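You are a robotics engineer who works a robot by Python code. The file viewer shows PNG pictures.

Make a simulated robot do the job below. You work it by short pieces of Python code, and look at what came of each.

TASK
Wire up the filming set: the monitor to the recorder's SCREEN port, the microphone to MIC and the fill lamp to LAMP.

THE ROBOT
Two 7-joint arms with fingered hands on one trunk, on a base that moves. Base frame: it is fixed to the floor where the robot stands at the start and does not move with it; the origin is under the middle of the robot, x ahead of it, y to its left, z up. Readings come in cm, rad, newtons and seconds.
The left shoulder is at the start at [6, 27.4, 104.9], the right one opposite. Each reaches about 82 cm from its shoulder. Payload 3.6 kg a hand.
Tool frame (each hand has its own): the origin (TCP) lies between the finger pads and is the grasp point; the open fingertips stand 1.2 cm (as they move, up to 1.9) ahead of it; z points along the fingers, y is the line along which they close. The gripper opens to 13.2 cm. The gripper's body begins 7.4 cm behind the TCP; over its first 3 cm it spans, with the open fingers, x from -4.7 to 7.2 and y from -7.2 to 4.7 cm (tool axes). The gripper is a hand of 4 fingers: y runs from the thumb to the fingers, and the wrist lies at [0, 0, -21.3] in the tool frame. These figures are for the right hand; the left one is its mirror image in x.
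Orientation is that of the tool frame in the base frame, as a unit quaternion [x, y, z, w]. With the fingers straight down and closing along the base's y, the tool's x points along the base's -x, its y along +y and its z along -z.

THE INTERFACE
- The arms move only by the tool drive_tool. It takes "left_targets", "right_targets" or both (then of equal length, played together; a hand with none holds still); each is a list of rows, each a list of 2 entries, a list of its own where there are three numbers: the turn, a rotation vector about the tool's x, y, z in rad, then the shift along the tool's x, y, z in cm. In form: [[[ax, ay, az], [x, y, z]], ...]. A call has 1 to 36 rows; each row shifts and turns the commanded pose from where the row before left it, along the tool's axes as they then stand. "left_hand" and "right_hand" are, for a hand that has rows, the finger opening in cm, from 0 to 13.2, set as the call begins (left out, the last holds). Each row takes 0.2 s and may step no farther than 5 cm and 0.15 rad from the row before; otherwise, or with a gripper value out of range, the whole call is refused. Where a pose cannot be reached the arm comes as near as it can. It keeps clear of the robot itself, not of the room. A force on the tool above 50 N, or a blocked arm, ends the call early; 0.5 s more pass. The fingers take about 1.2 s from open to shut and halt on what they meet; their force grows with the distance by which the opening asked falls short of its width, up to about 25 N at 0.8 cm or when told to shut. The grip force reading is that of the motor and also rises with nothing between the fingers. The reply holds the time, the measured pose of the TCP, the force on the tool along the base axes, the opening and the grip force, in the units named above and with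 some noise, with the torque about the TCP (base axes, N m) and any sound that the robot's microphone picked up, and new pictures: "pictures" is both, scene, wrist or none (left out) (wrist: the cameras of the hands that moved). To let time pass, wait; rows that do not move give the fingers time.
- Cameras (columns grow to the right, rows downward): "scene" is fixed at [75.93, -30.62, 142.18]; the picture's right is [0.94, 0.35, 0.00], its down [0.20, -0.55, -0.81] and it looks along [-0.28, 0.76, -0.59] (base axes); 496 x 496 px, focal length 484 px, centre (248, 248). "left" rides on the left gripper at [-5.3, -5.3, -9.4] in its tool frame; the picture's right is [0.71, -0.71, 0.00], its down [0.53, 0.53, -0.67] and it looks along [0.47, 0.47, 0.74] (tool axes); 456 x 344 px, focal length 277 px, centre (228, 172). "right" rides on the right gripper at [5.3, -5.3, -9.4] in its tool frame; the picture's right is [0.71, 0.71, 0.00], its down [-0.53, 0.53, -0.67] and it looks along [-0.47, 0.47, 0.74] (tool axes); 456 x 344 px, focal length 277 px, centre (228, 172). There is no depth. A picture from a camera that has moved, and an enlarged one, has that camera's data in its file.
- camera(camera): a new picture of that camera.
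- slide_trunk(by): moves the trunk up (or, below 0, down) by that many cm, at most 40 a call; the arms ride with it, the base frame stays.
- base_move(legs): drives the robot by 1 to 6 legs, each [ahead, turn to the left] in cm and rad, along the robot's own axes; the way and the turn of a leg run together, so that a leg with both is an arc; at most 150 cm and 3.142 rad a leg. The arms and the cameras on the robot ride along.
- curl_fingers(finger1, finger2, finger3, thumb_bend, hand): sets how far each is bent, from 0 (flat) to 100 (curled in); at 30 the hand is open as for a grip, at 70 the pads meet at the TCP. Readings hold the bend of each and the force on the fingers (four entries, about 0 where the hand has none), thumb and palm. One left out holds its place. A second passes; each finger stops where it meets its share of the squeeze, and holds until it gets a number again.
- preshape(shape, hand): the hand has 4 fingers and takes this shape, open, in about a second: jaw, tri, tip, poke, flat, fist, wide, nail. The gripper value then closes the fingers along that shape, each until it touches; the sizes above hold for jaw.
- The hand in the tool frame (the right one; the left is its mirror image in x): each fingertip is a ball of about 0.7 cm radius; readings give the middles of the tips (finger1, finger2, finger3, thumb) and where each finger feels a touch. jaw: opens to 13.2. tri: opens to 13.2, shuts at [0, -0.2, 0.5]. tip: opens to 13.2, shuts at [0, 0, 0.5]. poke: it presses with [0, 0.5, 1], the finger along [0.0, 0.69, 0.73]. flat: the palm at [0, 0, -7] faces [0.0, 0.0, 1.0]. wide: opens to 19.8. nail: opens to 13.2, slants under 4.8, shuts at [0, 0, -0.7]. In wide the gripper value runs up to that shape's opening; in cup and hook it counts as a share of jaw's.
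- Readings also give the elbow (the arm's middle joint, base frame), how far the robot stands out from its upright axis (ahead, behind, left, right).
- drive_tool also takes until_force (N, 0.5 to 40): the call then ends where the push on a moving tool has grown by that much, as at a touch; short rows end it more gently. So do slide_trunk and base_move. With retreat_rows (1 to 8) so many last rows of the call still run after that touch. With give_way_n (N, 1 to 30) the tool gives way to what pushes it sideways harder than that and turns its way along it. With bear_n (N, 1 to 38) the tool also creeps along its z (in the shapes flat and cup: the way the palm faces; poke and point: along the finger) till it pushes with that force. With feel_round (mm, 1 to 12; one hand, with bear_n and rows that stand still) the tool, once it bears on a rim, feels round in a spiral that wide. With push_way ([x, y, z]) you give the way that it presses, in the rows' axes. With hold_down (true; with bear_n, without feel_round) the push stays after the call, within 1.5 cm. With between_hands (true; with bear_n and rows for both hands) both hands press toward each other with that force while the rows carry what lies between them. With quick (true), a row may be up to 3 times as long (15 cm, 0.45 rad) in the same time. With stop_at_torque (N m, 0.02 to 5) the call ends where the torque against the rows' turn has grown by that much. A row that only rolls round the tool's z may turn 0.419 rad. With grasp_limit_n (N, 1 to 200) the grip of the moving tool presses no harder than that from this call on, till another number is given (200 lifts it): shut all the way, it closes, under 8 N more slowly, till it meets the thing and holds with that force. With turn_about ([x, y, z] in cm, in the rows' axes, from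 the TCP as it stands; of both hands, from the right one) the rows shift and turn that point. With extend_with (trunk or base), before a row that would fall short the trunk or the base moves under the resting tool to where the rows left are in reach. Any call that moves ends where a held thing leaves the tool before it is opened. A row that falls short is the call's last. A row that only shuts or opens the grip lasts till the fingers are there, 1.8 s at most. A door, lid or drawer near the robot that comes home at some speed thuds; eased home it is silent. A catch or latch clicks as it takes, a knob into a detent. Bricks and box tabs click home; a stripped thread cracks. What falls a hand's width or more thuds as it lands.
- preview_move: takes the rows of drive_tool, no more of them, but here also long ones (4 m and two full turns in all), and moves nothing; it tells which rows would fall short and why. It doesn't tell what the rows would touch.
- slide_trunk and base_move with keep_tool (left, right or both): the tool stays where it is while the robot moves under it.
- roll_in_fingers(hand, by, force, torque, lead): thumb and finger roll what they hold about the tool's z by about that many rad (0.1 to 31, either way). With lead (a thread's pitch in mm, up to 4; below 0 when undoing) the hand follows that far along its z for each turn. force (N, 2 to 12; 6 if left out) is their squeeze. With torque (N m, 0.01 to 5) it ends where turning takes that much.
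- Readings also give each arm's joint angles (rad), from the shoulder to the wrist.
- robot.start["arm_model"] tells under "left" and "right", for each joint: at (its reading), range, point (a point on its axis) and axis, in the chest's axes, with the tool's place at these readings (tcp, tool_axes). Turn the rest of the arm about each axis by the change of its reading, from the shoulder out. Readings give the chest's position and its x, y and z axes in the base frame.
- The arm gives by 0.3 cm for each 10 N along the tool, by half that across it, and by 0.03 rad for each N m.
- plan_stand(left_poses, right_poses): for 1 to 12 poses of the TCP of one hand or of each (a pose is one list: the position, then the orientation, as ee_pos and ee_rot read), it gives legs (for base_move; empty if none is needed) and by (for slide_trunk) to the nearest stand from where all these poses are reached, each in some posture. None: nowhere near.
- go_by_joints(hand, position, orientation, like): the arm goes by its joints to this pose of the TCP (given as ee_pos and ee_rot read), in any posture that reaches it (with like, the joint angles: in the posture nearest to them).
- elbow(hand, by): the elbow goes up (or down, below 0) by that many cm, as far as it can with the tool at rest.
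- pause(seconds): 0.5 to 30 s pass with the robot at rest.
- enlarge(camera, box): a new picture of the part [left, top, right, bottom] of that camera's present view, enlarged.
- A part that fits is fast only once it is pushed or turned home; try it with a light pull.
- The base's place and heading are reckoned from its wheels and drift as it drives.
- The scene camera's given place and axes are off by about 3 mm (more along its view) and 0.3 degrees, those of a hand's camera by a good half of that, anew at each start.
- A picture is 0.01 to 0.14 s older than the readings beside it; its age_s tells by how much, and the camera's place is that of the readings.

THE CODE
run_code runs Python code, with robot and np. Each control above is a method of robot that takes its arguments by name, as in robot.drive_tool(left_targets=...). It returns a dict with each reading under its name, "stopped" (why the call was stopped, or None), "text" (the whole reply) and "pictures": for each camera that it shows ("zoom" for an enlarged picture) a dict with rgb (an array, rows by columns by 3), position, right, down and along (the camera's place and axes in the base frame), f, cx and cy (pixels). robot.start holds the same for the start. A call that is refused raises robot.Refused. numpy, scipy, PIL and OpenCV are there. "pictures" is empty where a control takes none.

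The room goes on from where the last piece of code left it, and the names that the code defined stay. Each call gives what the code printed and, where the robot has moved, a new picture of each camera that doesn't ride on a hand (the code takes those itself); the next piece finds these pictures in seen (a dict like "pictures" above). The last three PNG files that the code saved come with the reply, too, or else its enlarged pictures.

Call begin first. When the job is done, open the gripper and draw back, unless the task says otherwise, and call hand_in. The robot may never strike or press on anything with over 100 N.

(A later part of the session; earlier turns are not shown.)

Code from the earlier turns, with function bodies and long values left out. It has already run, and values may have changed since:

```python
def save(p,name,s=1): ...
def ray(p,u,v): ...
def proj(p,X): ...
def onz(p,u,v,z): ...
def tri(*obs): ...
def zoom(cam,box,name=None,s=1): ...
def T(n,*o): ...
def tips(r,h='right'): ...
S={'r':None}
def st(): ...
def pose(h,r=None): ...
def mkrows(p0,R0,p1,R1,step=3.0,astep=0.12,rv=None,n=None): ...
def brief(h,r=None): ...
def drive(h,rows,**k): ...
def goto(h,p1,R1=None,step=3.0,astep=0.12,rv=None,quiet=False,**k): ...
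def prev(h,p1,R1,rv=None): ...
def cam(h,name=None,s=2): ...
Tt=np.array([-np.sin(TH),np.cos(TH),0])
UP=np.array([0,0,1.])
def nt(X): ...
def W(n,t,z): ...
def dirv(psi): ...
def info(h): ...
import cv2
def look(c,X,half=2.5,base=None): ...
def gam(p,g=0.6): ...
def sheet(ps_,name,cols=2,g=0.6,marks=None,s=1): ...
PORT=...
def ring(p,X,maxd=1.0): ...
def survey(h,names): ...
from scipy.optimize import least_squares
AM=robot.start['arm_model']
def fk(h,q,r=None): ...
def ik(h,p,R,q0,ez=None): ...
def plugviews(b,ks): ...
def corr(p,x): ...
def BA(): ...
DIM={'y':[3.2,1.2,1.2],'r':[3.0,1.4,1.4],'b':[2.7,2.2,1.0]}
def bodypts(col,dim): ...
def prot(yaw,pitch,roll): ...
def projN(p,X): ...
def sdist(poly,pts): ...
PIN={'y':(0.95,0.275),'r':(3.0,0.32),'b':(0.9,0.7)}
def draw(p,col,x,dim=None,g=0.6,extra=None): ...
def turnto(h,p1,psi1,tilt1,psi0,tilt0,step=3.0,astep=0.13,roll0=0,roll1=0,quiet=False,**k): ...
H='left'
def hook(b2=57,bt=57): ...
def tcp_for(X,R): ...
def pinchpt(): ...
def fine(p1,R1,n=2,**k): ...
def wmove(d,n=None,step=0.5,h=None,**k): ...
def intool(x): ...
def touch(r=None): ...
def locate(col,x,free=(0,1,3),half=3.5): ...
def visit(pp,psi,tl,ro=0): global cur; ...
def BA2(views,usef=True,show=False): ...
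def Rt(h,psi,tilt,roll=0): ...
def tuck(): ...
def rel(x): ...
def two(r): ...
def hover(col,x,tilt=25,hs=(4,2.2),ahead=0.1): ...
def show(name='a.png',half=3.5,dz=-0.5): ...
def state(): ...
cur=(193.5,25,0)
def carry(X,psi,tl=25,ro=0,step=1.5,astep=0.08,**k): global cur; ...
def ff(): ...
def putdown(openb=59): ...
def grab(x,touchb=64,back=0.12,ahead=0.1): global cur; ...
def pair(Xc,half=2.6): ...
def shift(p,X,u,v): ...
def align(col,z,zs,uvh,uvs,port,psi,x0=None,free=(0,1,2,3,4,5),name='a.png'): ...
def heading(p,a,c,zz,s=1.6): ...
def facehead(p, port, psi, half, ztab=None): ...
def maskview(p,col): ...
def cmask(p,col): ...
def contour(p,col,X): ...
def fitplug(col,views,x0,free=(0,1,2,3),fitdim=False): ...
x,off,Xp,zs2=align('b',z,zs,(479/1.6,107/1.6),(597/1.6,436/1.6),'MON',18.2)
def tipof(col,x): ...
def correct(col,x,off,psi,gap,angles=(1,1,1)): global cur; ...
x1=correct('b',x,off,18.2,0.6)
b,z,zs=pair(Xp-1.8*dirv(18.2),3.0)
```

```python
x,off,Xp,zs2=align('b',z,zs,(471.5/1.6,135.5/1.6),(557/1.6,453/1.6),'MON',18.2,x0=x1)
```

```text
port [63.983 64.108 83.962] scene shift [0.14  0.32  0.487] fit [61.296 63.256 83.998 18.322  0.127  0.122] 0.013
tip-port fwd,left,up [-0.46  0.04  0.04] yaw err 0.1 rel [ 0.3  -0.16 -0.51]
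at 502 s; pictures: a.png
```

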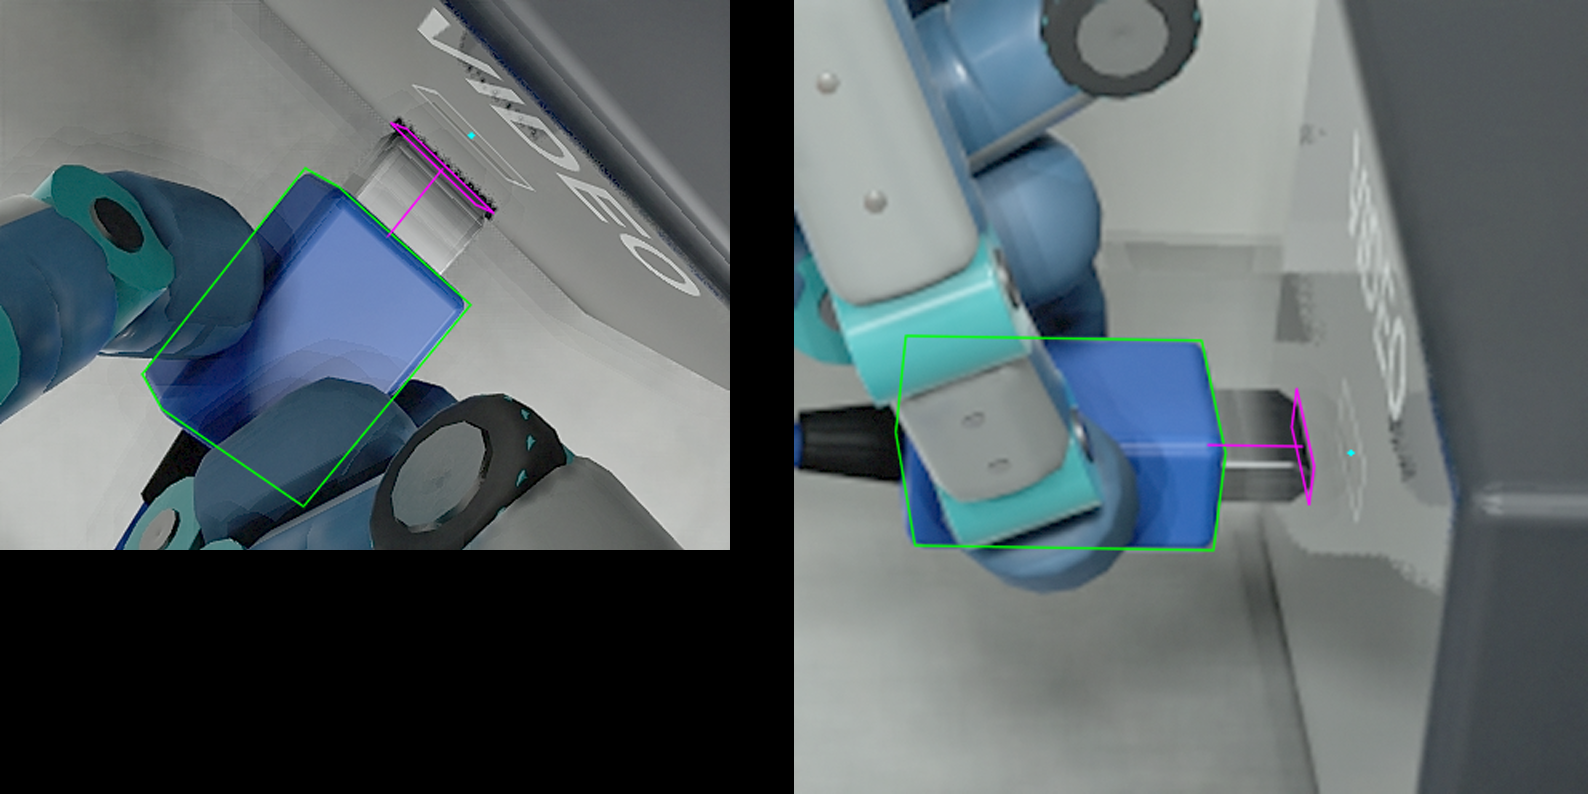

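```python
def push(psi,steps,fmax=6):
    d=dirv(psi); l=np.cross(UP,d); tot=0
    for s in steps:
        r=wmove(d*s,step=0.1); t=r['text']; stp=r['stopped']; tot+=s; st(); F=np.array(S['r'][H+'_mean force'])
        snd=[x for x in (t+'\n'+S['r']['text']).split('\n') if 'click' in x or 'sound' in x or 'heard' in x]
        print(round(tot,2),'F',np.array([F@d,F@l,F[2]]).round(1),'fwd',round((pinchpt()-Xp)@d,2),S['r'][H+'_finger forces'],stp,snd)
        if abs(F@d)>fmax or stp: break
    touch()
wmove(-np.cross(UP,dirv(18.2))*0.03-UP*0.03); 
push(18.2,[0.3,0.2,0.15,0.15,0.15,0.15,0.15,0.15],5)
b,z,zs=pair(Xp-1.3*dirv(18.2),3.0)
sheet([z,zs],'a.png',cols=2,g=0.55,s=1.6,marks=[Xp,Xp-[0.14,0.32,0.487]])
```

```text
0.3 F [ 0.1  0.1 -0.3] fwd -2.96 [8.2, 0.0, 8.3, 0.0, 0.1, 0.1] None []
0.5 F [0.1 0.2 0.1] fwd -2.8 [8.5, 0.0, 8.4, 0.0, 0.0, 0.0] None []
0.65 F [-1.3  0.2  0.2] fwd -2.65 [8.5, 0.1, 8.6, 0.1, 0.0, 0.1] None []
0.8 F [-2.5 -0.1  0.2] fwd -2.56 [8.7, 0.0, 8.8, 0.0, 0.1, 0.0] None []
0.95 F [-3.2 -0.1  0.3] fwd -2.57 [8.8, 0.0, 8.9, 0.0, 0.0, 0.0] None []
1.1 F [-4.9 -0.2  0.7] fwd -2.33 [8.8, 0.1, 9.2, 0.1, 0.0, 0.0] None []
1.25 F [-6.4 -0.   0.5] fwd -2.3 [9.1, 0.1, 9.2, 0.1, 0.0, 0.1] None []
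['left_touch: [[-0.93, 0.01, 0.45], -, [1.09, 0.01, 0.5], -]']
at 512 s; pictures: scene, a.png
```

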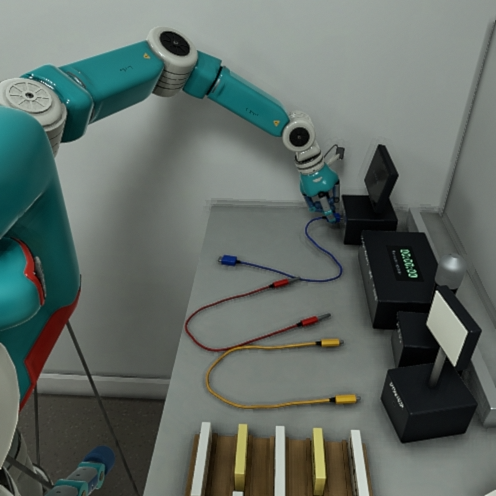

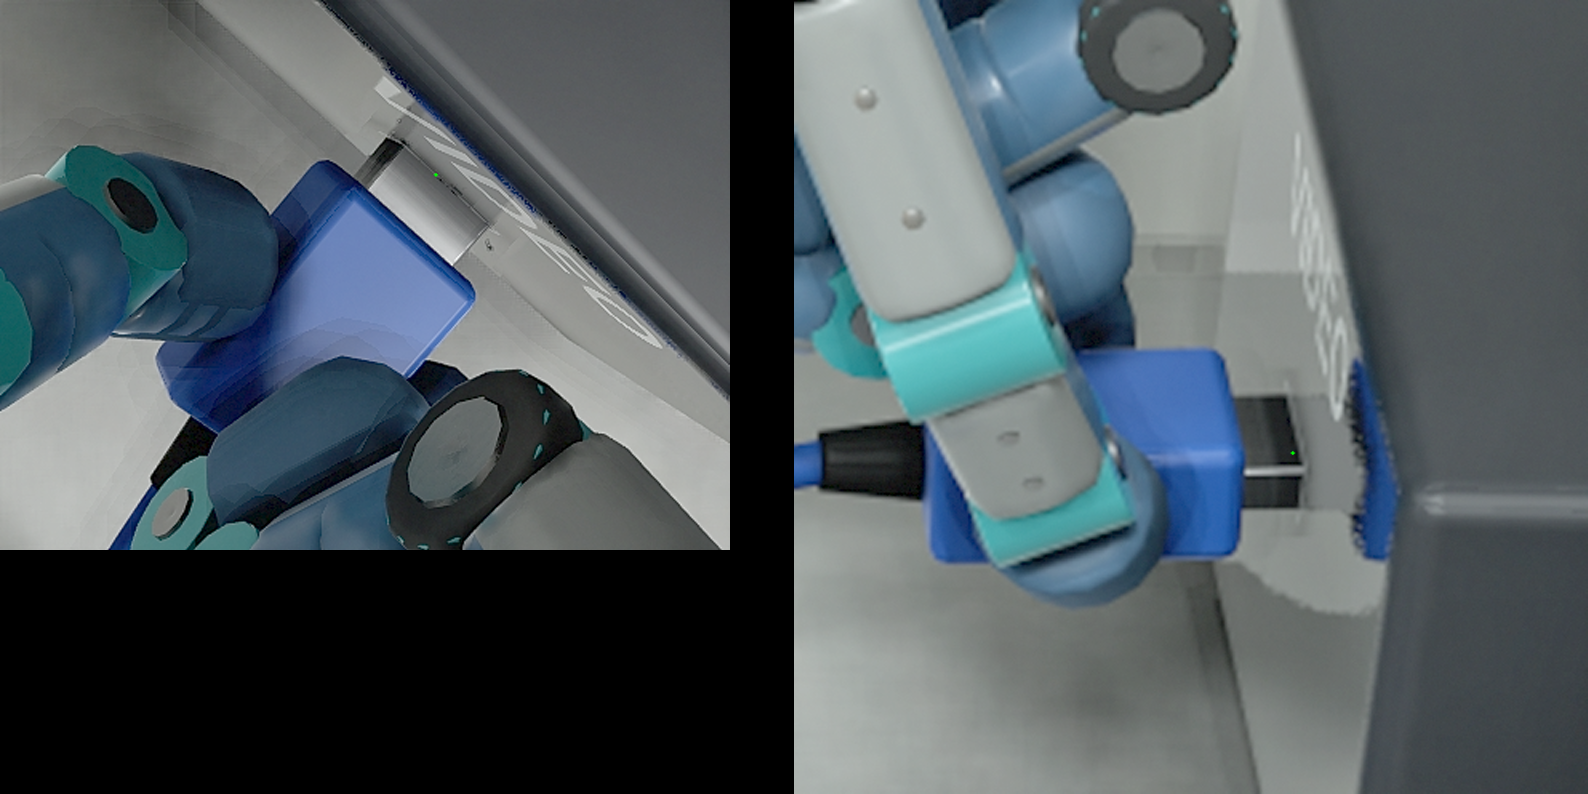

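```python
push(18.2,[0.15]*5,11)
b,z,zs=pair(Xp-1.3*dirv(18.2),3.0)
sheet([z,zs],'a.png',cols=2,g=0.55,s=1.6,marks=[Xp,Xp-[0.14,0.32,0.487]])
```

```text
0.15 F [-6.1 -0.3  1.1] fwd -2.3 [9.1, 0.0, 9.1, 0.0, 0.0, 0.1] None []
0.3 F [-7.8  0.2  0.5] fwd -2.29 [9.3, 0.1, 9.5, 0.1, 0.0, 0.1] None []
0.45 F [-9.7 -0.5  0.9] fwd -2.16 [9.3, 0.1, 9.9, 0.0, 0.0, 0.1] None []
0.6 F [-11.2  -0.3   1.9] fwd -2.06 [9.4, 0.0, 10.2, 0.0, 0.0, 0.0] None []
['left_touch: [[-1.1, 0.04, 0.57], -, [1.12, 0.0, 0.53], -]']
at 516 s; pictures: scene, a.png
```

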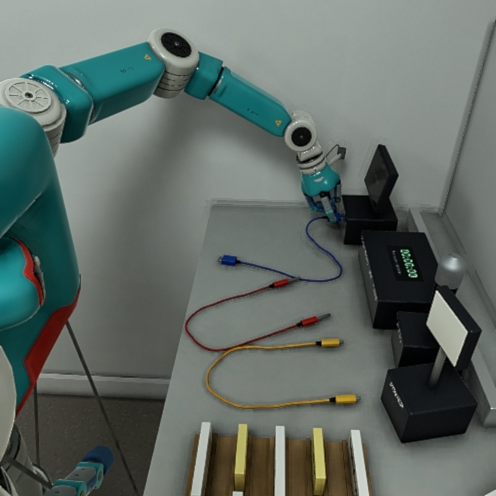

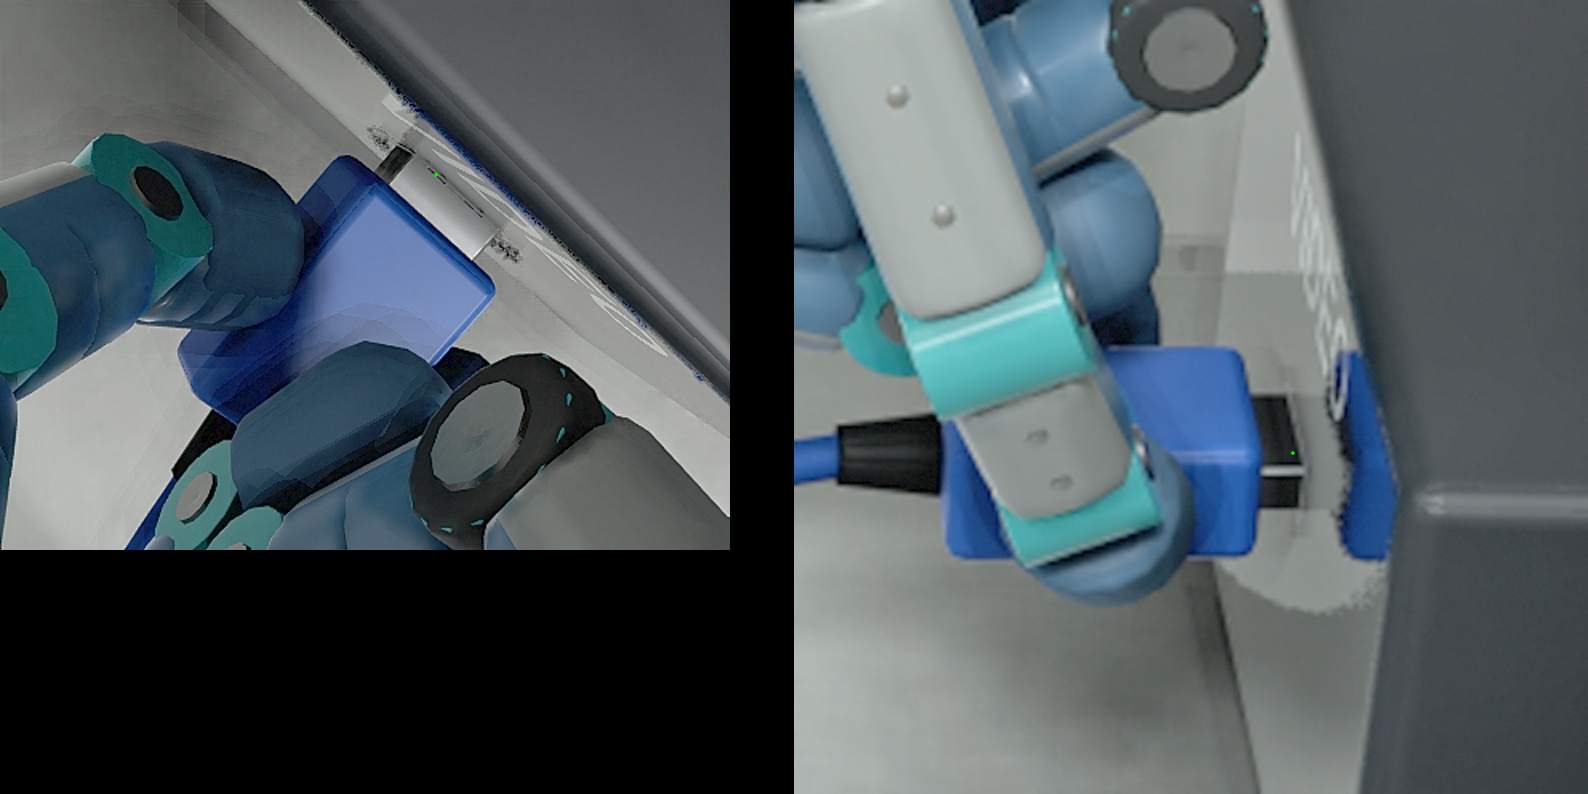

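```python
push(18.2,[0.15]*4,17)
b,z,zs=pair(Xp-1.3*dirv(18.2),3.0)
sheet([z,zs],'a.png',cols=2,g=0.55,s=1.6,marks=[Xp,Xp-[0.14,0.32,0.487]])
```

```text
0.15 F [-12.7  -0.6   2.1] fwd -1.98 [9.5, 0.0, 10.3, 0.0, 0.0, 0.1] None []
0.3 F [-9.6  0.2  1.8] fwd -1.68 [9.6, 0.0, 9.9, 0.0, 0.1, 0.0] None ['heard: snap']
0.45 F [-10.7  -0.3   2.2] fwd -1.65 [9.7, 0.0, 10.3, 0.1, 0.0, 0.1] None []
0.6 F [-12.9  -1.2   1.6] fwd -1.42 [9.5, 0.1, 10.4, 0.1, 0.0, 0.0] None []
['left_touch: [[-1.02, 0.07, 0.48], -, [1.1, -0.01, 0.43], -]']
at 520 s; pictures: scene, a.png
```

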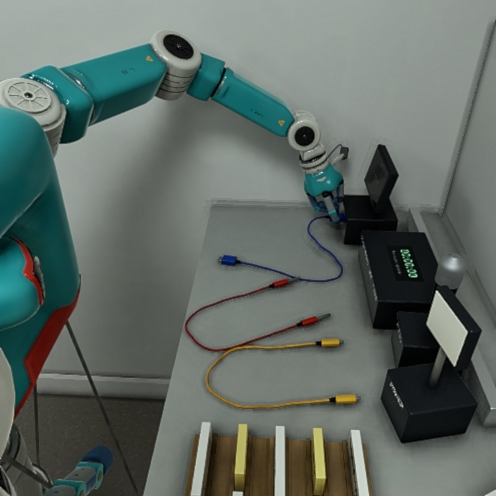

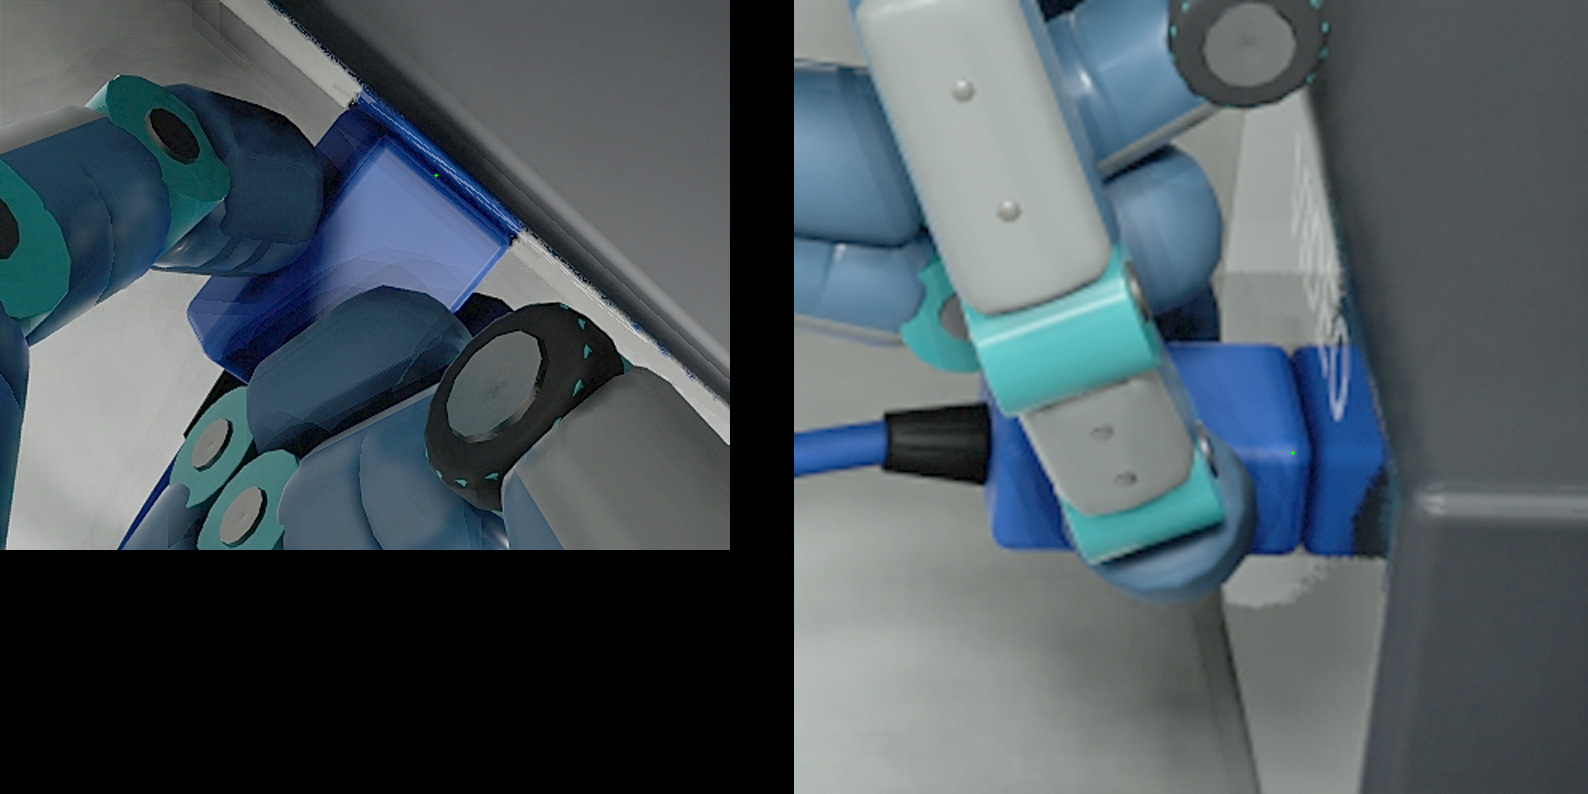

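```python
def fwdF(psi): return float(np.array(S['r'][H+'_mean force'])@dirv(psi))
def ease(psi,pull=2.0):
    d=dirv(psi); st(); tot=0
    for i in range(20):
        F=fwdF(psi)
        if F>=pull or tot>2.2: break
        s=float(np.clip((pull-F)/16,0.06,0.3)); wmove(-d*s,step=0.1); tot+=s; st(); print('  back',round(tot,2),round(fwdF(psi),1),round((pinchpt()-Xp)@d,2)); touch() if 'heard' in S['r']['text'] else None
    zs=look('scene',Xp-1.3*d,3.8)
    wmove(d*0.12); st(); print('rest',S['r'][H+'_mean force'])
    return zs
def release(psi,openb=59):
    for b2 in [openb+3,openb]: r=robot.curl_fingers(finger1=b2,finger3=b2,hand=H); state()
    wmove(-dirv(psi)*0.8+UP*2.5,step=0.5); st(); wmove(-dirv(psi)*2+UP*3,step=1); st(); brief(H)
zs1=ease(18.2)
release(18.2)
zs=look('scene',Xp-1.3*dirv(18.2),3.8); b=cam(H)
sheet([zs1,zs,b],'a.png',cols=3,g=0.55)
```

```text
back 0.3 -7.8 -1.47
  back 0.6 -2.5 -1.65
  back 0.88 2.5 -1.64
rest [1.27, 1.15, 1.76]
bend [62.0, 84.0, 62.0, 100.0] f1 [-2.03  0.51] f3 [2.02 0.5 ] f2 [-0.7 -1.7] th [ 2.3 -3.8] ff [0.0, 0.0, 0.0, 0.0, 0.0, 0.0] F [-0.3, 0.09, 0.09] pinch [62.44 63.67 84.27]
[]
bend [59.0, 85.0, 59.0, 100.0] f1 [-2.53  0.51] f3 [2.41 0.47] f2 [-0.7 -1.7] th [ 2.3 -3.8] ff [0.0, 0.0, 0.1, 0.1, 0.0, 0.0] F [-0.26, 0.32, -0.19] pinch [62.43 63.68 84.27]
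[]
left pos [59.6  62.71 90.38] x [ 0.297 -0.955  0.012] z [ 0.403  0.113 -0.908] F [0.26, 0.25, 0.09] w 3.91 ff [0.0, 0.0, 0.0, 0.0, 0.0, 0.1] stop None
at 533 s; pictures: scene, a.png
```

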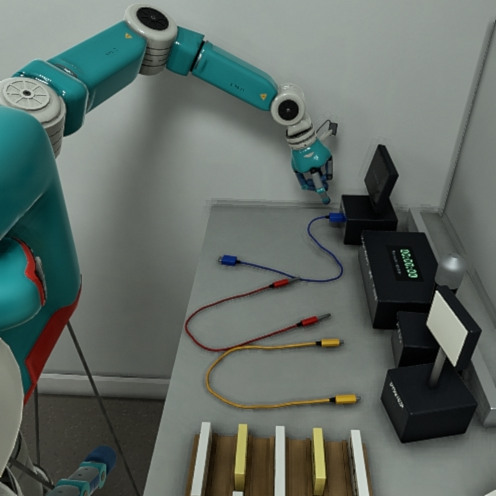

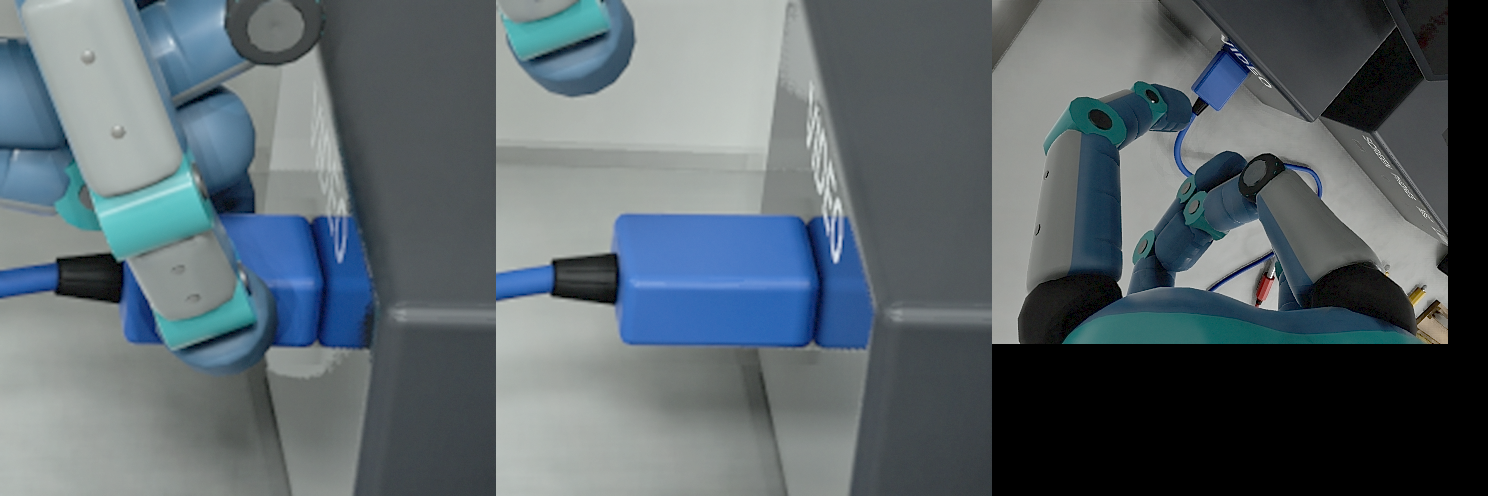

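```python
sb=cam('scene'); X=onz(sb,229,260,80.2)
zs=look('scene',X,6,sb); xx,d,e=fitplug('b',[zs],np.r_[X,180,0,0],free=(0,1,3)); print(xx,nt(xx[:3]),e)
zs3=look('scene',onz(sb,295,279,80.2),6,sb)
sheet([draw(zs,'b',xx,g=1),zs3],'a.png',cols=2,g=0.8)
cur=(17,25,0)
carry(W(68,34,95),-40,20,step=3,astep=0.12)
carry(W(60,30,93),-120,20,step=3,astep=0.12)
R1=Rt(H,xx[3],25); prev(H,tcp_for(xx[:3]+[0,0,0.7],R1),R1)
```

```text
[ 44.195  43.988  80.2   186.444   0.      0.   ] [55.125 29.145 80.2  ] 0.006427970424043087
stop None err [-0.    0.07 -0.3 ] 0.003 F [-0.34, -0.17, 0.28]
left nt [67.94 34.19 95.12] elbow [ 36.4  40.8 124.1] q [1.152, 1.761, -1.433, 1.639, -1.016, 1.023, -1.011]
bend [59.0, 85.0, 59.0, 100.0] f1 [-2.53  0.51] f3 [2.41 0.47] f2 [-0.7 -1.7] th [ 2.2 -3.7] ff [0.0, 0.1, 0.1, 0.0, 0.0, 0.1]
stop None err [-0.12 -0.04  0.21] 0.006 F [0.15, -0.13, -0.17]
left nt [59.98 30.1  93.63] elbow [ 38.7  40.2 123.6] q [1.229, 1.688, -1.499, 1.735, -1.082, 1.393, -2.178]
bend [59.0, 84.0, 59.0, 100.0] f1 [-2.53  0.51] f3 [2.41 0.47] f2 [-0.6 -1.7] th [ 2.2 -3.7] ff [0.1, 0.1, 0.0, 0.0, 0.0, 0.0]
every row is in reach
left fingertips at the last pose, as now bent (base frame): [[44.4, 41.6, 80.8], [44.6, 44.1, 83.0], [43.9, 46.5, 80.8], [47.9, 44.5, 83.7]]
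at 539 s; pictures: scene, a.png
```

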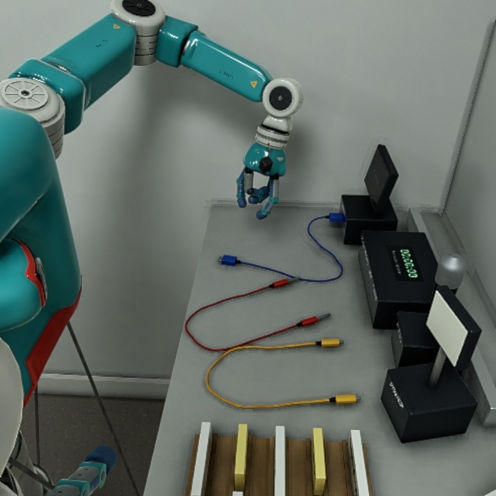

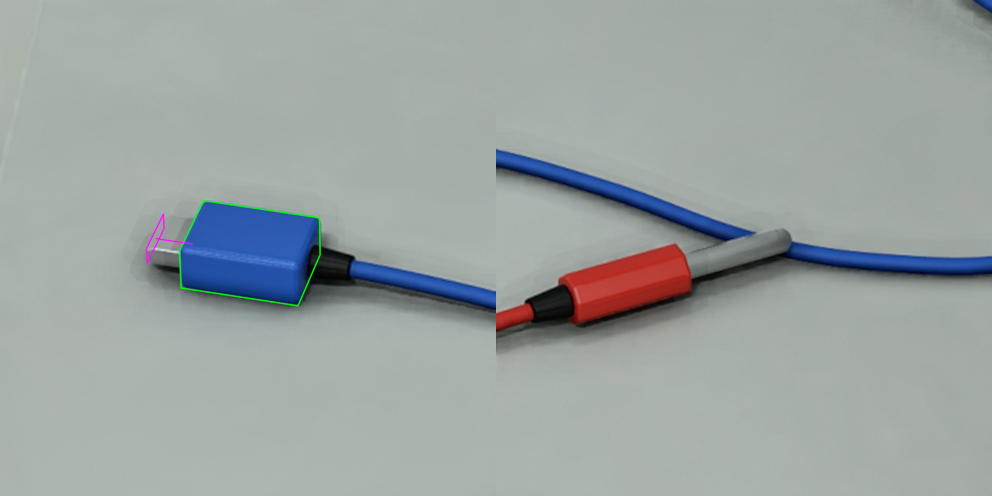

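```python
def grab(x,touchb=64,back=0.16,ahead=0.2):
    global cur
    d=x[:3]-ahead*dirv(x[3])-pinchpt()
    wmove([d[0],d[1],81.55-pinchpt()[2]]); st()
    r=wmove([0,0,-1.2],step=0.08,until_force=1.2); print(r['stopped']); state()
    zt=pinchpt()[2]
    if zt>81.4: print('too high'); return
    for i in range(6):
        wmove([0,0,0.07]); st(); print('  up',pinchpt().round(2),ff())
        if ff()<0.3: break
    wmove([0,0,back/2]); st()
    for b2 in [touchb-2,touchb,touchb+12]:
        r=robot.curl_fingers(finger1=b2,finger3=b2,hand=H); state()
    r=wmove([0,0,0.8],step=0.2); st()
    r=robot.curl_fingers(finger1=84,finger3=84,hand=H); state()
    cur=(x[3],25,0)
x=np.r_[xx[0],xx[1]+0.5,80.45,xx[3]-360,0,0]
carry(x[:3]+[0,0,7],x[3],25,step=3,astep=0.12)
x,z,b=hover('b',x); info(H)
sheet([b,draw(z,'b',x,g=1)],'b.png',cols=2,g=0.6)
if np.abs(rel(x)[:2]).max()<0.6:
    grab(x); b,z,zs=show()
```

```text
stop None err [-0.08  0.05 -0.07] 0.001 F [-0.26, -0.3, 0.16]
left nt [55.39 29.66 87.79] elbow [ 41.4  39.4 121. ] q [1.185, 1.567, -1.571, 1.887, -1.382, 1.475, -2.791]
bend [59.0, 85.0, 59.0, 100.0] f1 [-2.53  0.51] f3 [2.41 0.47] f2 [-0.7 -1.6] th [ 2.2 -3.7] ff [0.0, 0.1, 0.1, 0.0, 0.1, 0.0]
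[  44.297   44.515   80.45  -172.893    0.       0.   ] 0.013 [-0.07  0.03 -3.87]
[  44.342   44.388   80.45  -173.599    0.       0.   ] 0.014 [ 0.02  0.18 -2.11]
left nt [55.62 29.62 82.97] elbow [ 43.1  39.3 118.6] q [1.1, 1.484, -1.593, 1.813, -1.433, 1.381, -2.787]
stopped in row 10 (left hand): the force on the tool changed by as much as was asked; the commanded pose now lies on the row's line, as far along as the tool got
bend [59.0, 85.0, 59.0, 100.0] f1 [-2.51  0.52] f3 [2.41 0.47] f2 [-0.6 -1.7] th [ 2.2 -3.8] ff [0.6, 0.1, 2.1, 0.1, 0.0, 0.1] F [0.37, 0.45, 3.14] pinch [44.65 44.4  81.  ]
['left_touch: [[-2.39, 0.37, 1.3], -, [2.4, 0.42, 1.3], -]']
  up [44.48 44.39 80.98] 0.7
  up [44.41 44.55 80.92] 0.0
bend [62.0, 85.0, 62.0, 100.0] f1 [-2.    0.51] f3 [2.02 0.51] f2 [-0.7 -1.7] th [ 2.2 -3.7] ff [0.0, 0.0, 0.0, 0.0, 0.0, 0.1] F [-0.09, -0.04, 0.0] pinch [44.38 44.53 80.95]
[]
bend [64.0, 84.0, 64.0, 100.0] f1 [-1.76  0.47] f3 [1.68 0.48] f2 [-0.7 -1.7] th [ 2.2 -3.7] ff [0.3, 0.1, 0.1, 0.0, 0.0, 0.0] F [0.5, 0.06, -0.24] pinch [44.38 44.53 80.95]
[]
bend [65.0, 84.0, 65.0, 100.0] f1 [-1.5   0.54] f3 [1.5  0.64] f2 [-0.6 -1.7] th [ 2.2 -3.7] ff [6.9, 0.0, 6.9, 0.0, 0.0, 0.1] F [0.23, 0.06, 0.16] pinch [44.38 44.53 80.97]
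['left_touch: [[-1.14, 0.04, 0.54], -, [1.0, 0.0, 0.53], -]']
bend [65.0, 85.0, 65.0, 100.0] f1 [-1.5   0.54] f3 [1.5  0.64] f2 [-0.7 -1.7] th [ 2.2 -3.7] ff [8.3, 0.0, 8.5, 0.0, 0.1, 0.1] F [0.22, 0.01, -0.57] pinch [44.39 44.48 81.6 ]
['left_touch: [[-1.09, 0.03, 0.61], -, [1.09, 0.01, 0.62], -]']
at 565 s; pictures: scene, b.png, a.png
```

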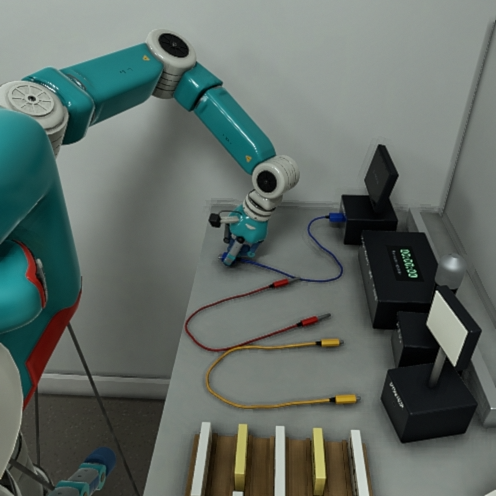

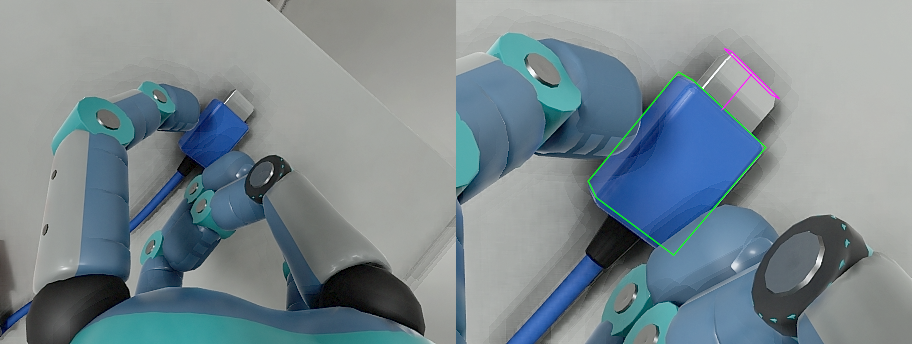

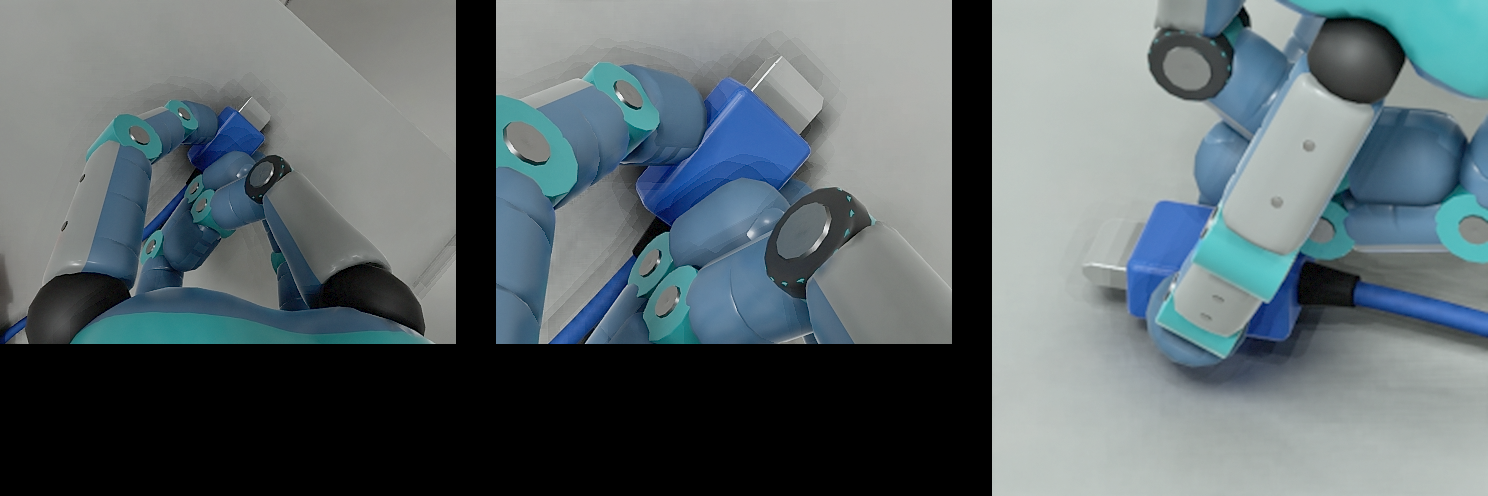

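```python
wmove(Tt*3+UP*1,step=1); st()
carry(W(54,31,91),-170)
s0=cam('scene')
carry(W(54,21,96),-125)
s1=cam('scene')
carry(W(61,14,96),-70)
s2=cam('scene')
carry(W(70,19,93),-20)
sheet([s0,s1,s2],'a.png',cols=3,g=0.8)
```

```text
stop None err [ 0.11 -0.14  0.06] 0.004 F [0.11, -0.01, -0.62]
left nt [54.25 30.82 91.47] elbow [ 39.   40.  122.6] q [1.182, 1.67, -1.491, 1.93, -1.326, 1.546, -2.775]
bend [65.0, 85.0, 65.0, 100.0] f1 [-1.5   0.54] f3 [1.41 0.52] f2 [-0.7 -1.7] th [ 2.2 -3.7] ff [8.5, 0.0, 8.5, 0.0, 0.0, 0.0]
stop None err [0.01 0.32 0.1 ] 0.005 F [-0.08, -0.06, -0.29]
left nt [54.25 21.42 96.51] elbow [ 36.8  40.8 124.6] q [1.23, 1.747, -1.396, 2.082, -1.028, 1.401, -1.965]
bend [65.0, 85.0, 65.0, 100.0] f1 [-1.5   0.54] f3 [1.41 0.52] f2 [-0.7 -1.7] th [ 2.1 -3.8] ff [8.6, 0.0, 8.4, 0.0, 0.0, 0.0]
stop None err [-0.16 -0.13 -0.02] 0.007 F [0.23, -0.13, 0.09]
left nt [60.8  14.11 96.39] elbow [ 38.7  40.  124.3] q [1.272, 1.698, -1.417, 2.178, -1.133, 0.963, -0.911]
bend [65.0, 85.0, 65.0, 100.0] f1 [-1.5   0.54] f3 [1.41 0.52] f2 [-0.7 -1.7] th [ 2.2 -3.7] ff [8.6, 0.0, 8.6, 0.0, 0.0, 0.1]
stop None err [ 0.18 -0.04 -0.13] 0.009 F [0.24, 0.37, -0.47]
left nt [70.01 19.02 93.28] elbow [ 40.3  39.7 123.4] q [1.349, 1.635, -1.581, 2.056, -1.525, 0.747, 0.07]
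bend [65.0, 85.0, 65.0, 100.0] f1 [-1.5   0.54] f3 [1.41 0.52] f2 [-0.7 -1.7] th [ 2.2 -3.7] ff [8.4, 0.1, 8.6, 0.1, 0.1, 0.1]
at 580 s; pictures: scene, a.png
```

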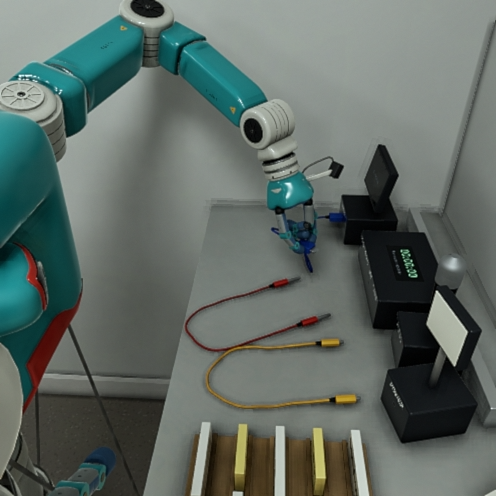

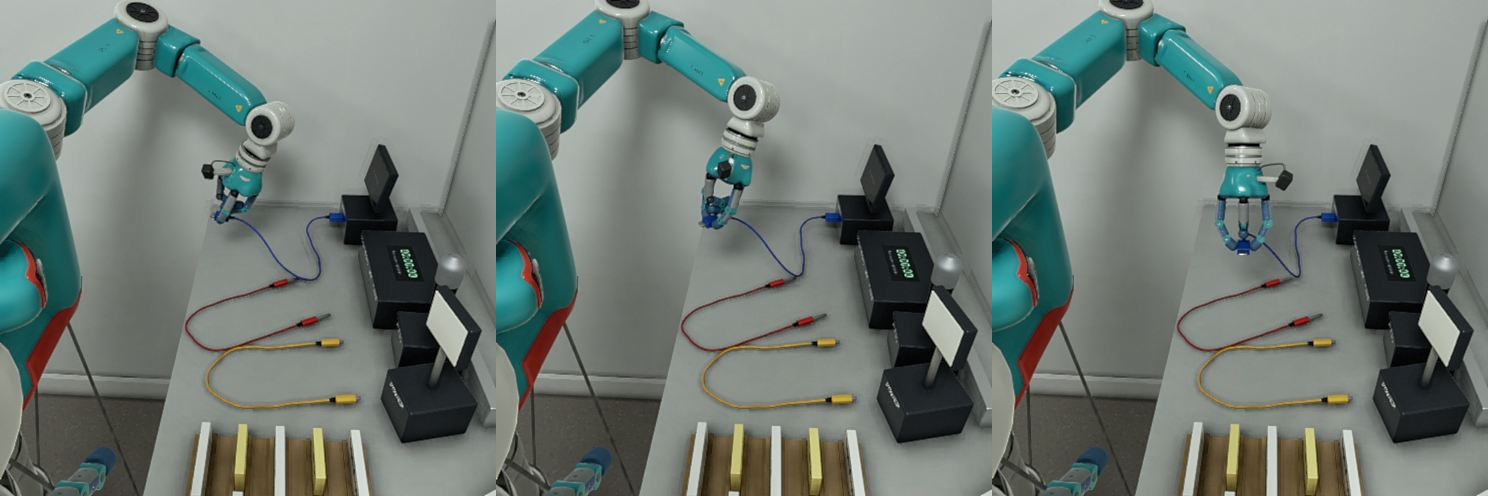

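```python
s0=look('scene',W(70,30,85),16)
carry(W(56,18,93),-40)
s1=cam('scene')
carry(W(50,18,90),-40)
s2=cam('scene')
sheet([s0,s1,s2],'a.png',cols=3,g=0.8)
```

```text
stop None err [-0.01 -0.36 -0.1 ] 0.006 F [-0.1, -0.12, -0.19]
left nt [55.78 17.82 93.31] elbow [ 30.7  40.7 126.8] q [1.218, 1.963, -1.611, 2.442, -1.491, 0.646, -0.325]
bend [65.0, 85.0, 65.0, 100.0] f1 [-1.5   0.54] f3 [1.41 0.52] f2 [-0.7 -1.7] th [ 2.2 -3.8] ff [8.6, 0.2, 8.6, 0.0, 0.0, 0.0]
stop None err [-0.09  0.37  0.13] 0.006 F [-0.1, 0.14, -0.47]
left nt [49.92 18.53 90.54] elbow [ 35.7  34.2 136.1] q [-0.374, 2.367, -0.412, 2.512, -1.025, 0.023, -0.764]
bend [65.0, 85.0, 65.0, 100.0] f1 [-1.5   0.54] f3 [1.41 0.52] f2 [-0.7 -1.7] th [ 2.2 -3.8] ff [8.6, 0.0, 8.5, 0.0, 0.1, 0.1]
at 589 s; pictures: scene, a.png
```

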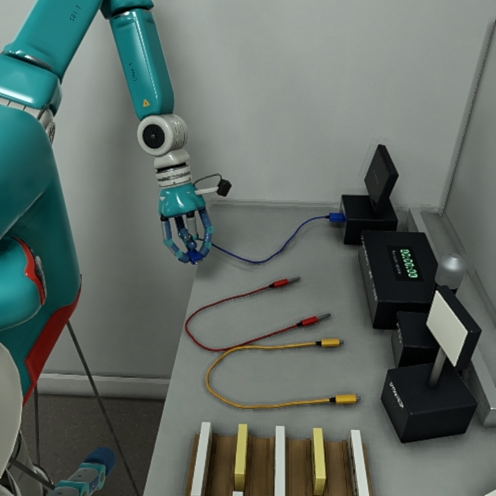

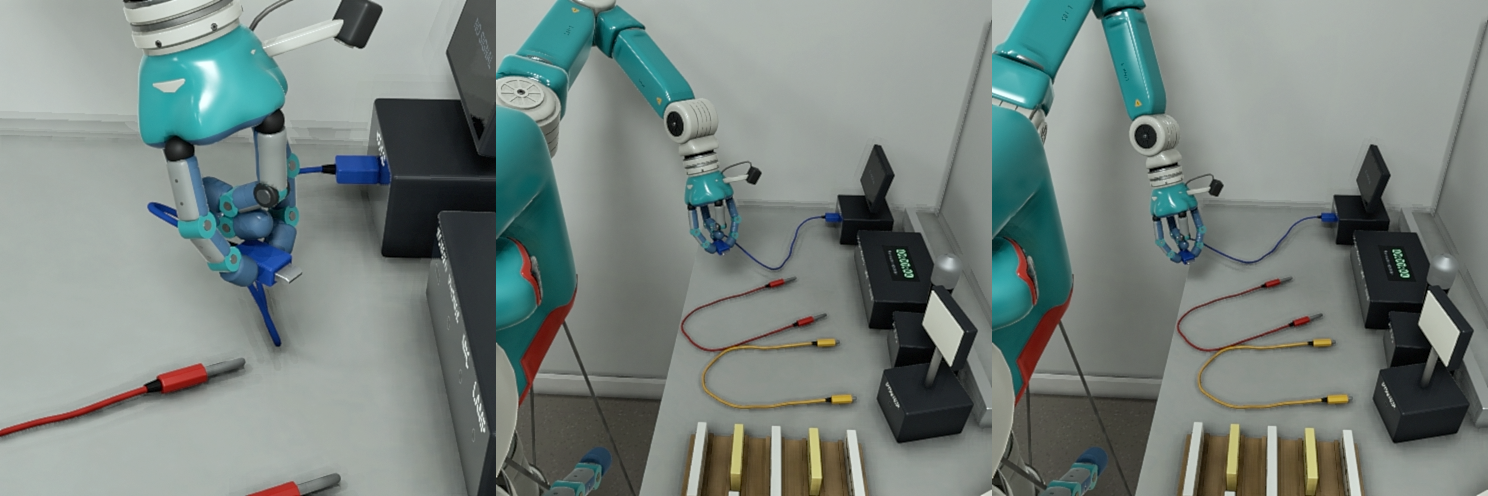

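```python
carry(W(54,19,88.5),-35)
carry(W(58,21,87),-25)
s0=cam('scene')
carry(W(64,24,86),-5)
s1=cam('scene')
sheet([s0,s1],'a.png',cols=2,g=0.8)
```

```text
stop None err [ 0.01 -0.2  -0.17] 0.006 F [-0.05, 0.2, 0.14]
left nt [53.84 18.96 88.74] elbow [ 39.   33.9 134.8] q [-0.654, 2.4, -0.131, 2.381, -0.955, -0.017, -0.693]
bend [65.0, 85.0, 65.0, 100.0] f1 [-1.5   0.54] f3 [1.41 0.52] f2 [-0.7 -1.7] th [ 2.2 -3.7] ff [8.6, 0.1, 8.7, 0.1, 0.1, 0.1]
stop None err [-0.2   0.09 -0.03] 0.005 F [0.12, -0.4, 0.02]
left nt [57.69 21.27 87.38] elbow [ 41.1  33.3 133.4] q [-0.812, 2.436, -0.007, 2.251, -0.857, -0.063, -0.604]
bend [65.0, 85.0, 65.0, 100.0] f1 [-1.5   0.54] f3 [1.41 0.52] f2 [-0.7 -1.7] th [ 2.2 -3.8] ff [8.5, 0.0, 8.5, 0.1, 0.0, 0.0]
stop None err [-0.02 -0.21 -0.1 ] 0.007 F [-0.42, -0.21, 0.2]
left nt [63.75 23.88 86.31] elbow [ 45.3  30.5 132.7] q [-0.965, 2.564, 0.12, 2.079, -0.499, -0.119, -0.529]
bend [65.0, 85.0, 65.0, 100.0] f1 [-1.5   0.54] f3 [1.41 0.52] f2 [-0.7 -1.7] th [ 2.2 -3.8] ff [8.5, 0.0, 8.6, 0.0, 0.1, 0.1]
at 594 s; pictures: scene, a.png
```

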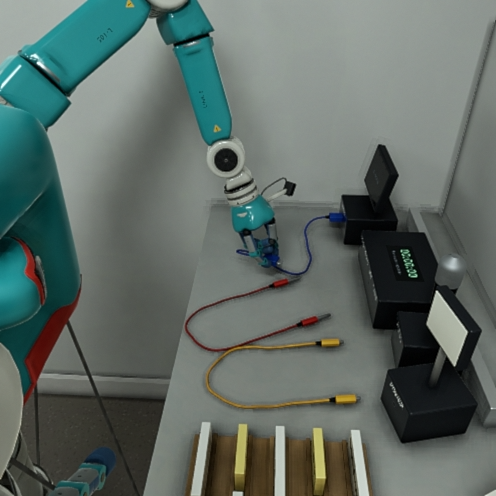

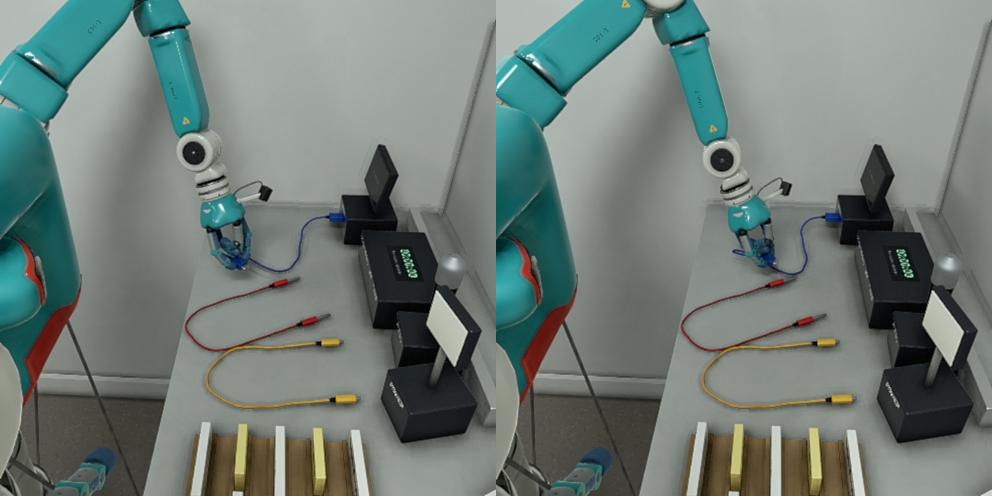

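```python
q=np.array(S['r']['left_joint angles'])
R1=Rt(H,17,25); prev(H,tcp_for(PORT['SCREEN']-1.5*dirv(17),R1),R1)
lo,hi=np.array(AM[H]['range']).T
def ikq1(p,R,q0,q1):
    def f(v):
        qq=np.r_[q1,v]; pp,RR,pts=fk(H,qq)
        return np.r_[pp-p,(RR.inv()*R).as_rotvec()*30,0.02*(v-q0[1:])]
    s=least_squares(f,np.clip(q0[1:],lo[1:]+1e-3,hi[1:]-1e-3),bounds=(lo[1:],hi[1:]))
    qq=np.r_[q1,s.x]; return qq,np.linalg.norm(s.fun[:6]),nt(fk(H,qq)[2][3])
for X,psi,tl in [(W(58,21,93),-25,25),(W(58,24,95),-50,25),(W(62,24,95),-40,25)]:
    R1=Rt(H,psi,tl); p1=tcp_for(X,R1); qq=np.array([-0.8,2.43,0,2.25,-0.86,0.2,-0.6]); print(nt(X),psi)
    for q1 in np.arange(-0.8,1.5,0.28):
        qq,e,el=ikq1(p1,R1,qq,q1); print('  ',qq.round(2),round(e,2),el.round(0))
```

```text
left hand would fall short: row 2, 3, 4 (row 2: joint 1, 2 at its end (1 is at the shoulder); short by 1.7 cm and 0.035 rad; another posture of the arm reaches the last pose; with extend_with the robot looks for a place from which the rows are in reach)
left fingertips at the last pose, as now bent (base frame): [[68.5, 54.0, 84.0], [68.6, 52.5, 86.4], [69.4, 51.3, 84.0], [65.3, 51.5, 86.9]]
[58. 21. 93.] -25
   [-0.8   1.82  0.49  2.3  -1.55  0.72 -0.07] 0.0 [ 29.  42. 124.]
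   [-0.52  1.71  0.28  2.32 -1.59  0.85 -0.06] 0.0 [ 28.  42. 121.]
   [-0.24  1.27  0.26  2.34 -1.73  1.33 -0.11] 0.0 [ 26.  41. 108.]
   [ 0.04  0.66  0.44  2.34 -1.99  2.01 -0.3 ] 0.43 [32. 31. 92.]
   [ 0.32  0.86  0.16  2.22 -1.88  2.01 -0.03] 7.77 [39. 34. 98.]
   [ 0.6   1.99 -1.    2.38 -1.52  0.58 -0.07] 0.0 [ 30.  40. 128.]
   [ 0.88  1.98 -1.28  2.39 -1.55  0.6  -0.07] 0.0 [ 30.  41. 127.]
   [ 1.16  1.98 -1.56  2.39 -1.58  0.62 -0.07] 0.0 [ 30.  41. 127.]
   [ 1.44  1.98 -1.85  2.39 -1.6   0.64 -0.07] 0.0 [ 30.  41. 127.]
[58. 24. 95.] -50
   [-0.8   1.81  0.55  2.08 -1.1   0.92 -0.9 ] 0.0 [ 29.  42. 124.]
   [-0.52  1.71  0.35  2.1  -1.19  1.02 -0.84] 0.0 [ 28.  42. 121.]
   [-0.24  1.39  0.3   2.12 -1.4   1.36 -0.73] 0.0 [ 27.  42. 112.]
   [ 0.04  0.86  0.46  2.14 -1.69  1.97 -0.72] 0.0 [32. 36. 97.]
   [ 0.32  0.95  0.23  1.97 -1.67  2.01 -0.61] 6.77 [ 39.  36. 101.]
   [ 0.6   2.01 -0.96  2.17 -0.97  0.77 -1.01] 0.0 [ 30.  40. 128.]
   [ 0.88  2.   -1.23  2.17 -1.01  0.8  -0.99] 0.0 [ 30.  41. 128.]
   [ 1.16  2.   -1.51  2.18 -1.05  0.81 -0.97] 0.0 [ 30.  41. 127.]
   [ 1.44  2.   -1.79  2.18 -1.09  0.83 -0.96] 0.0 [ 30.  41. 127.]
[62. 24. 95.] -40
   [-0.8   1.98  0.48  2.01 -1.03  0.75 -0.76] 0.0 [ 32.  40. 127.]
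   [-0.52  2.04  0.16  2.03 -0.94  0.69 -0.82] 0.0 [ 33.  39. 129.]
   [-0.24  1.86 -0.    2.07 -1.14  0.84 -0.69] 0.51 [ 31.  41. 125.]
   [ 0.04  1.86 -0.28  2.07 -1.14  0.84 -0.68] 0.0 [ 32.  41. 125.]
   [ 0.32  1.9  -0.59  2.09 -1.11  0.81 -0.7 ] 0.0 [ 32.  41. 126.]
   [ 0.6   1.91 -0.88  2.1  -1.12  0.79 -0.71] 0.0 [ 32.  41. 126.]
   [ 0.88  1.91 -1.18  2.11 -1.13  0.79 -0.71] 0.0 [ 32.  41. 126.]
   [ 1.16  1.91 -1.47  2.12 -1.14  0.78 -0.71] 0.0 [ 32.  41. 126.]
   [ 1.44  1.91 -1.76  2.12 -1.15  0.78 -0.72] 0.0 [ 32.  41. 127.]
at 594 s; pictures: scene
```

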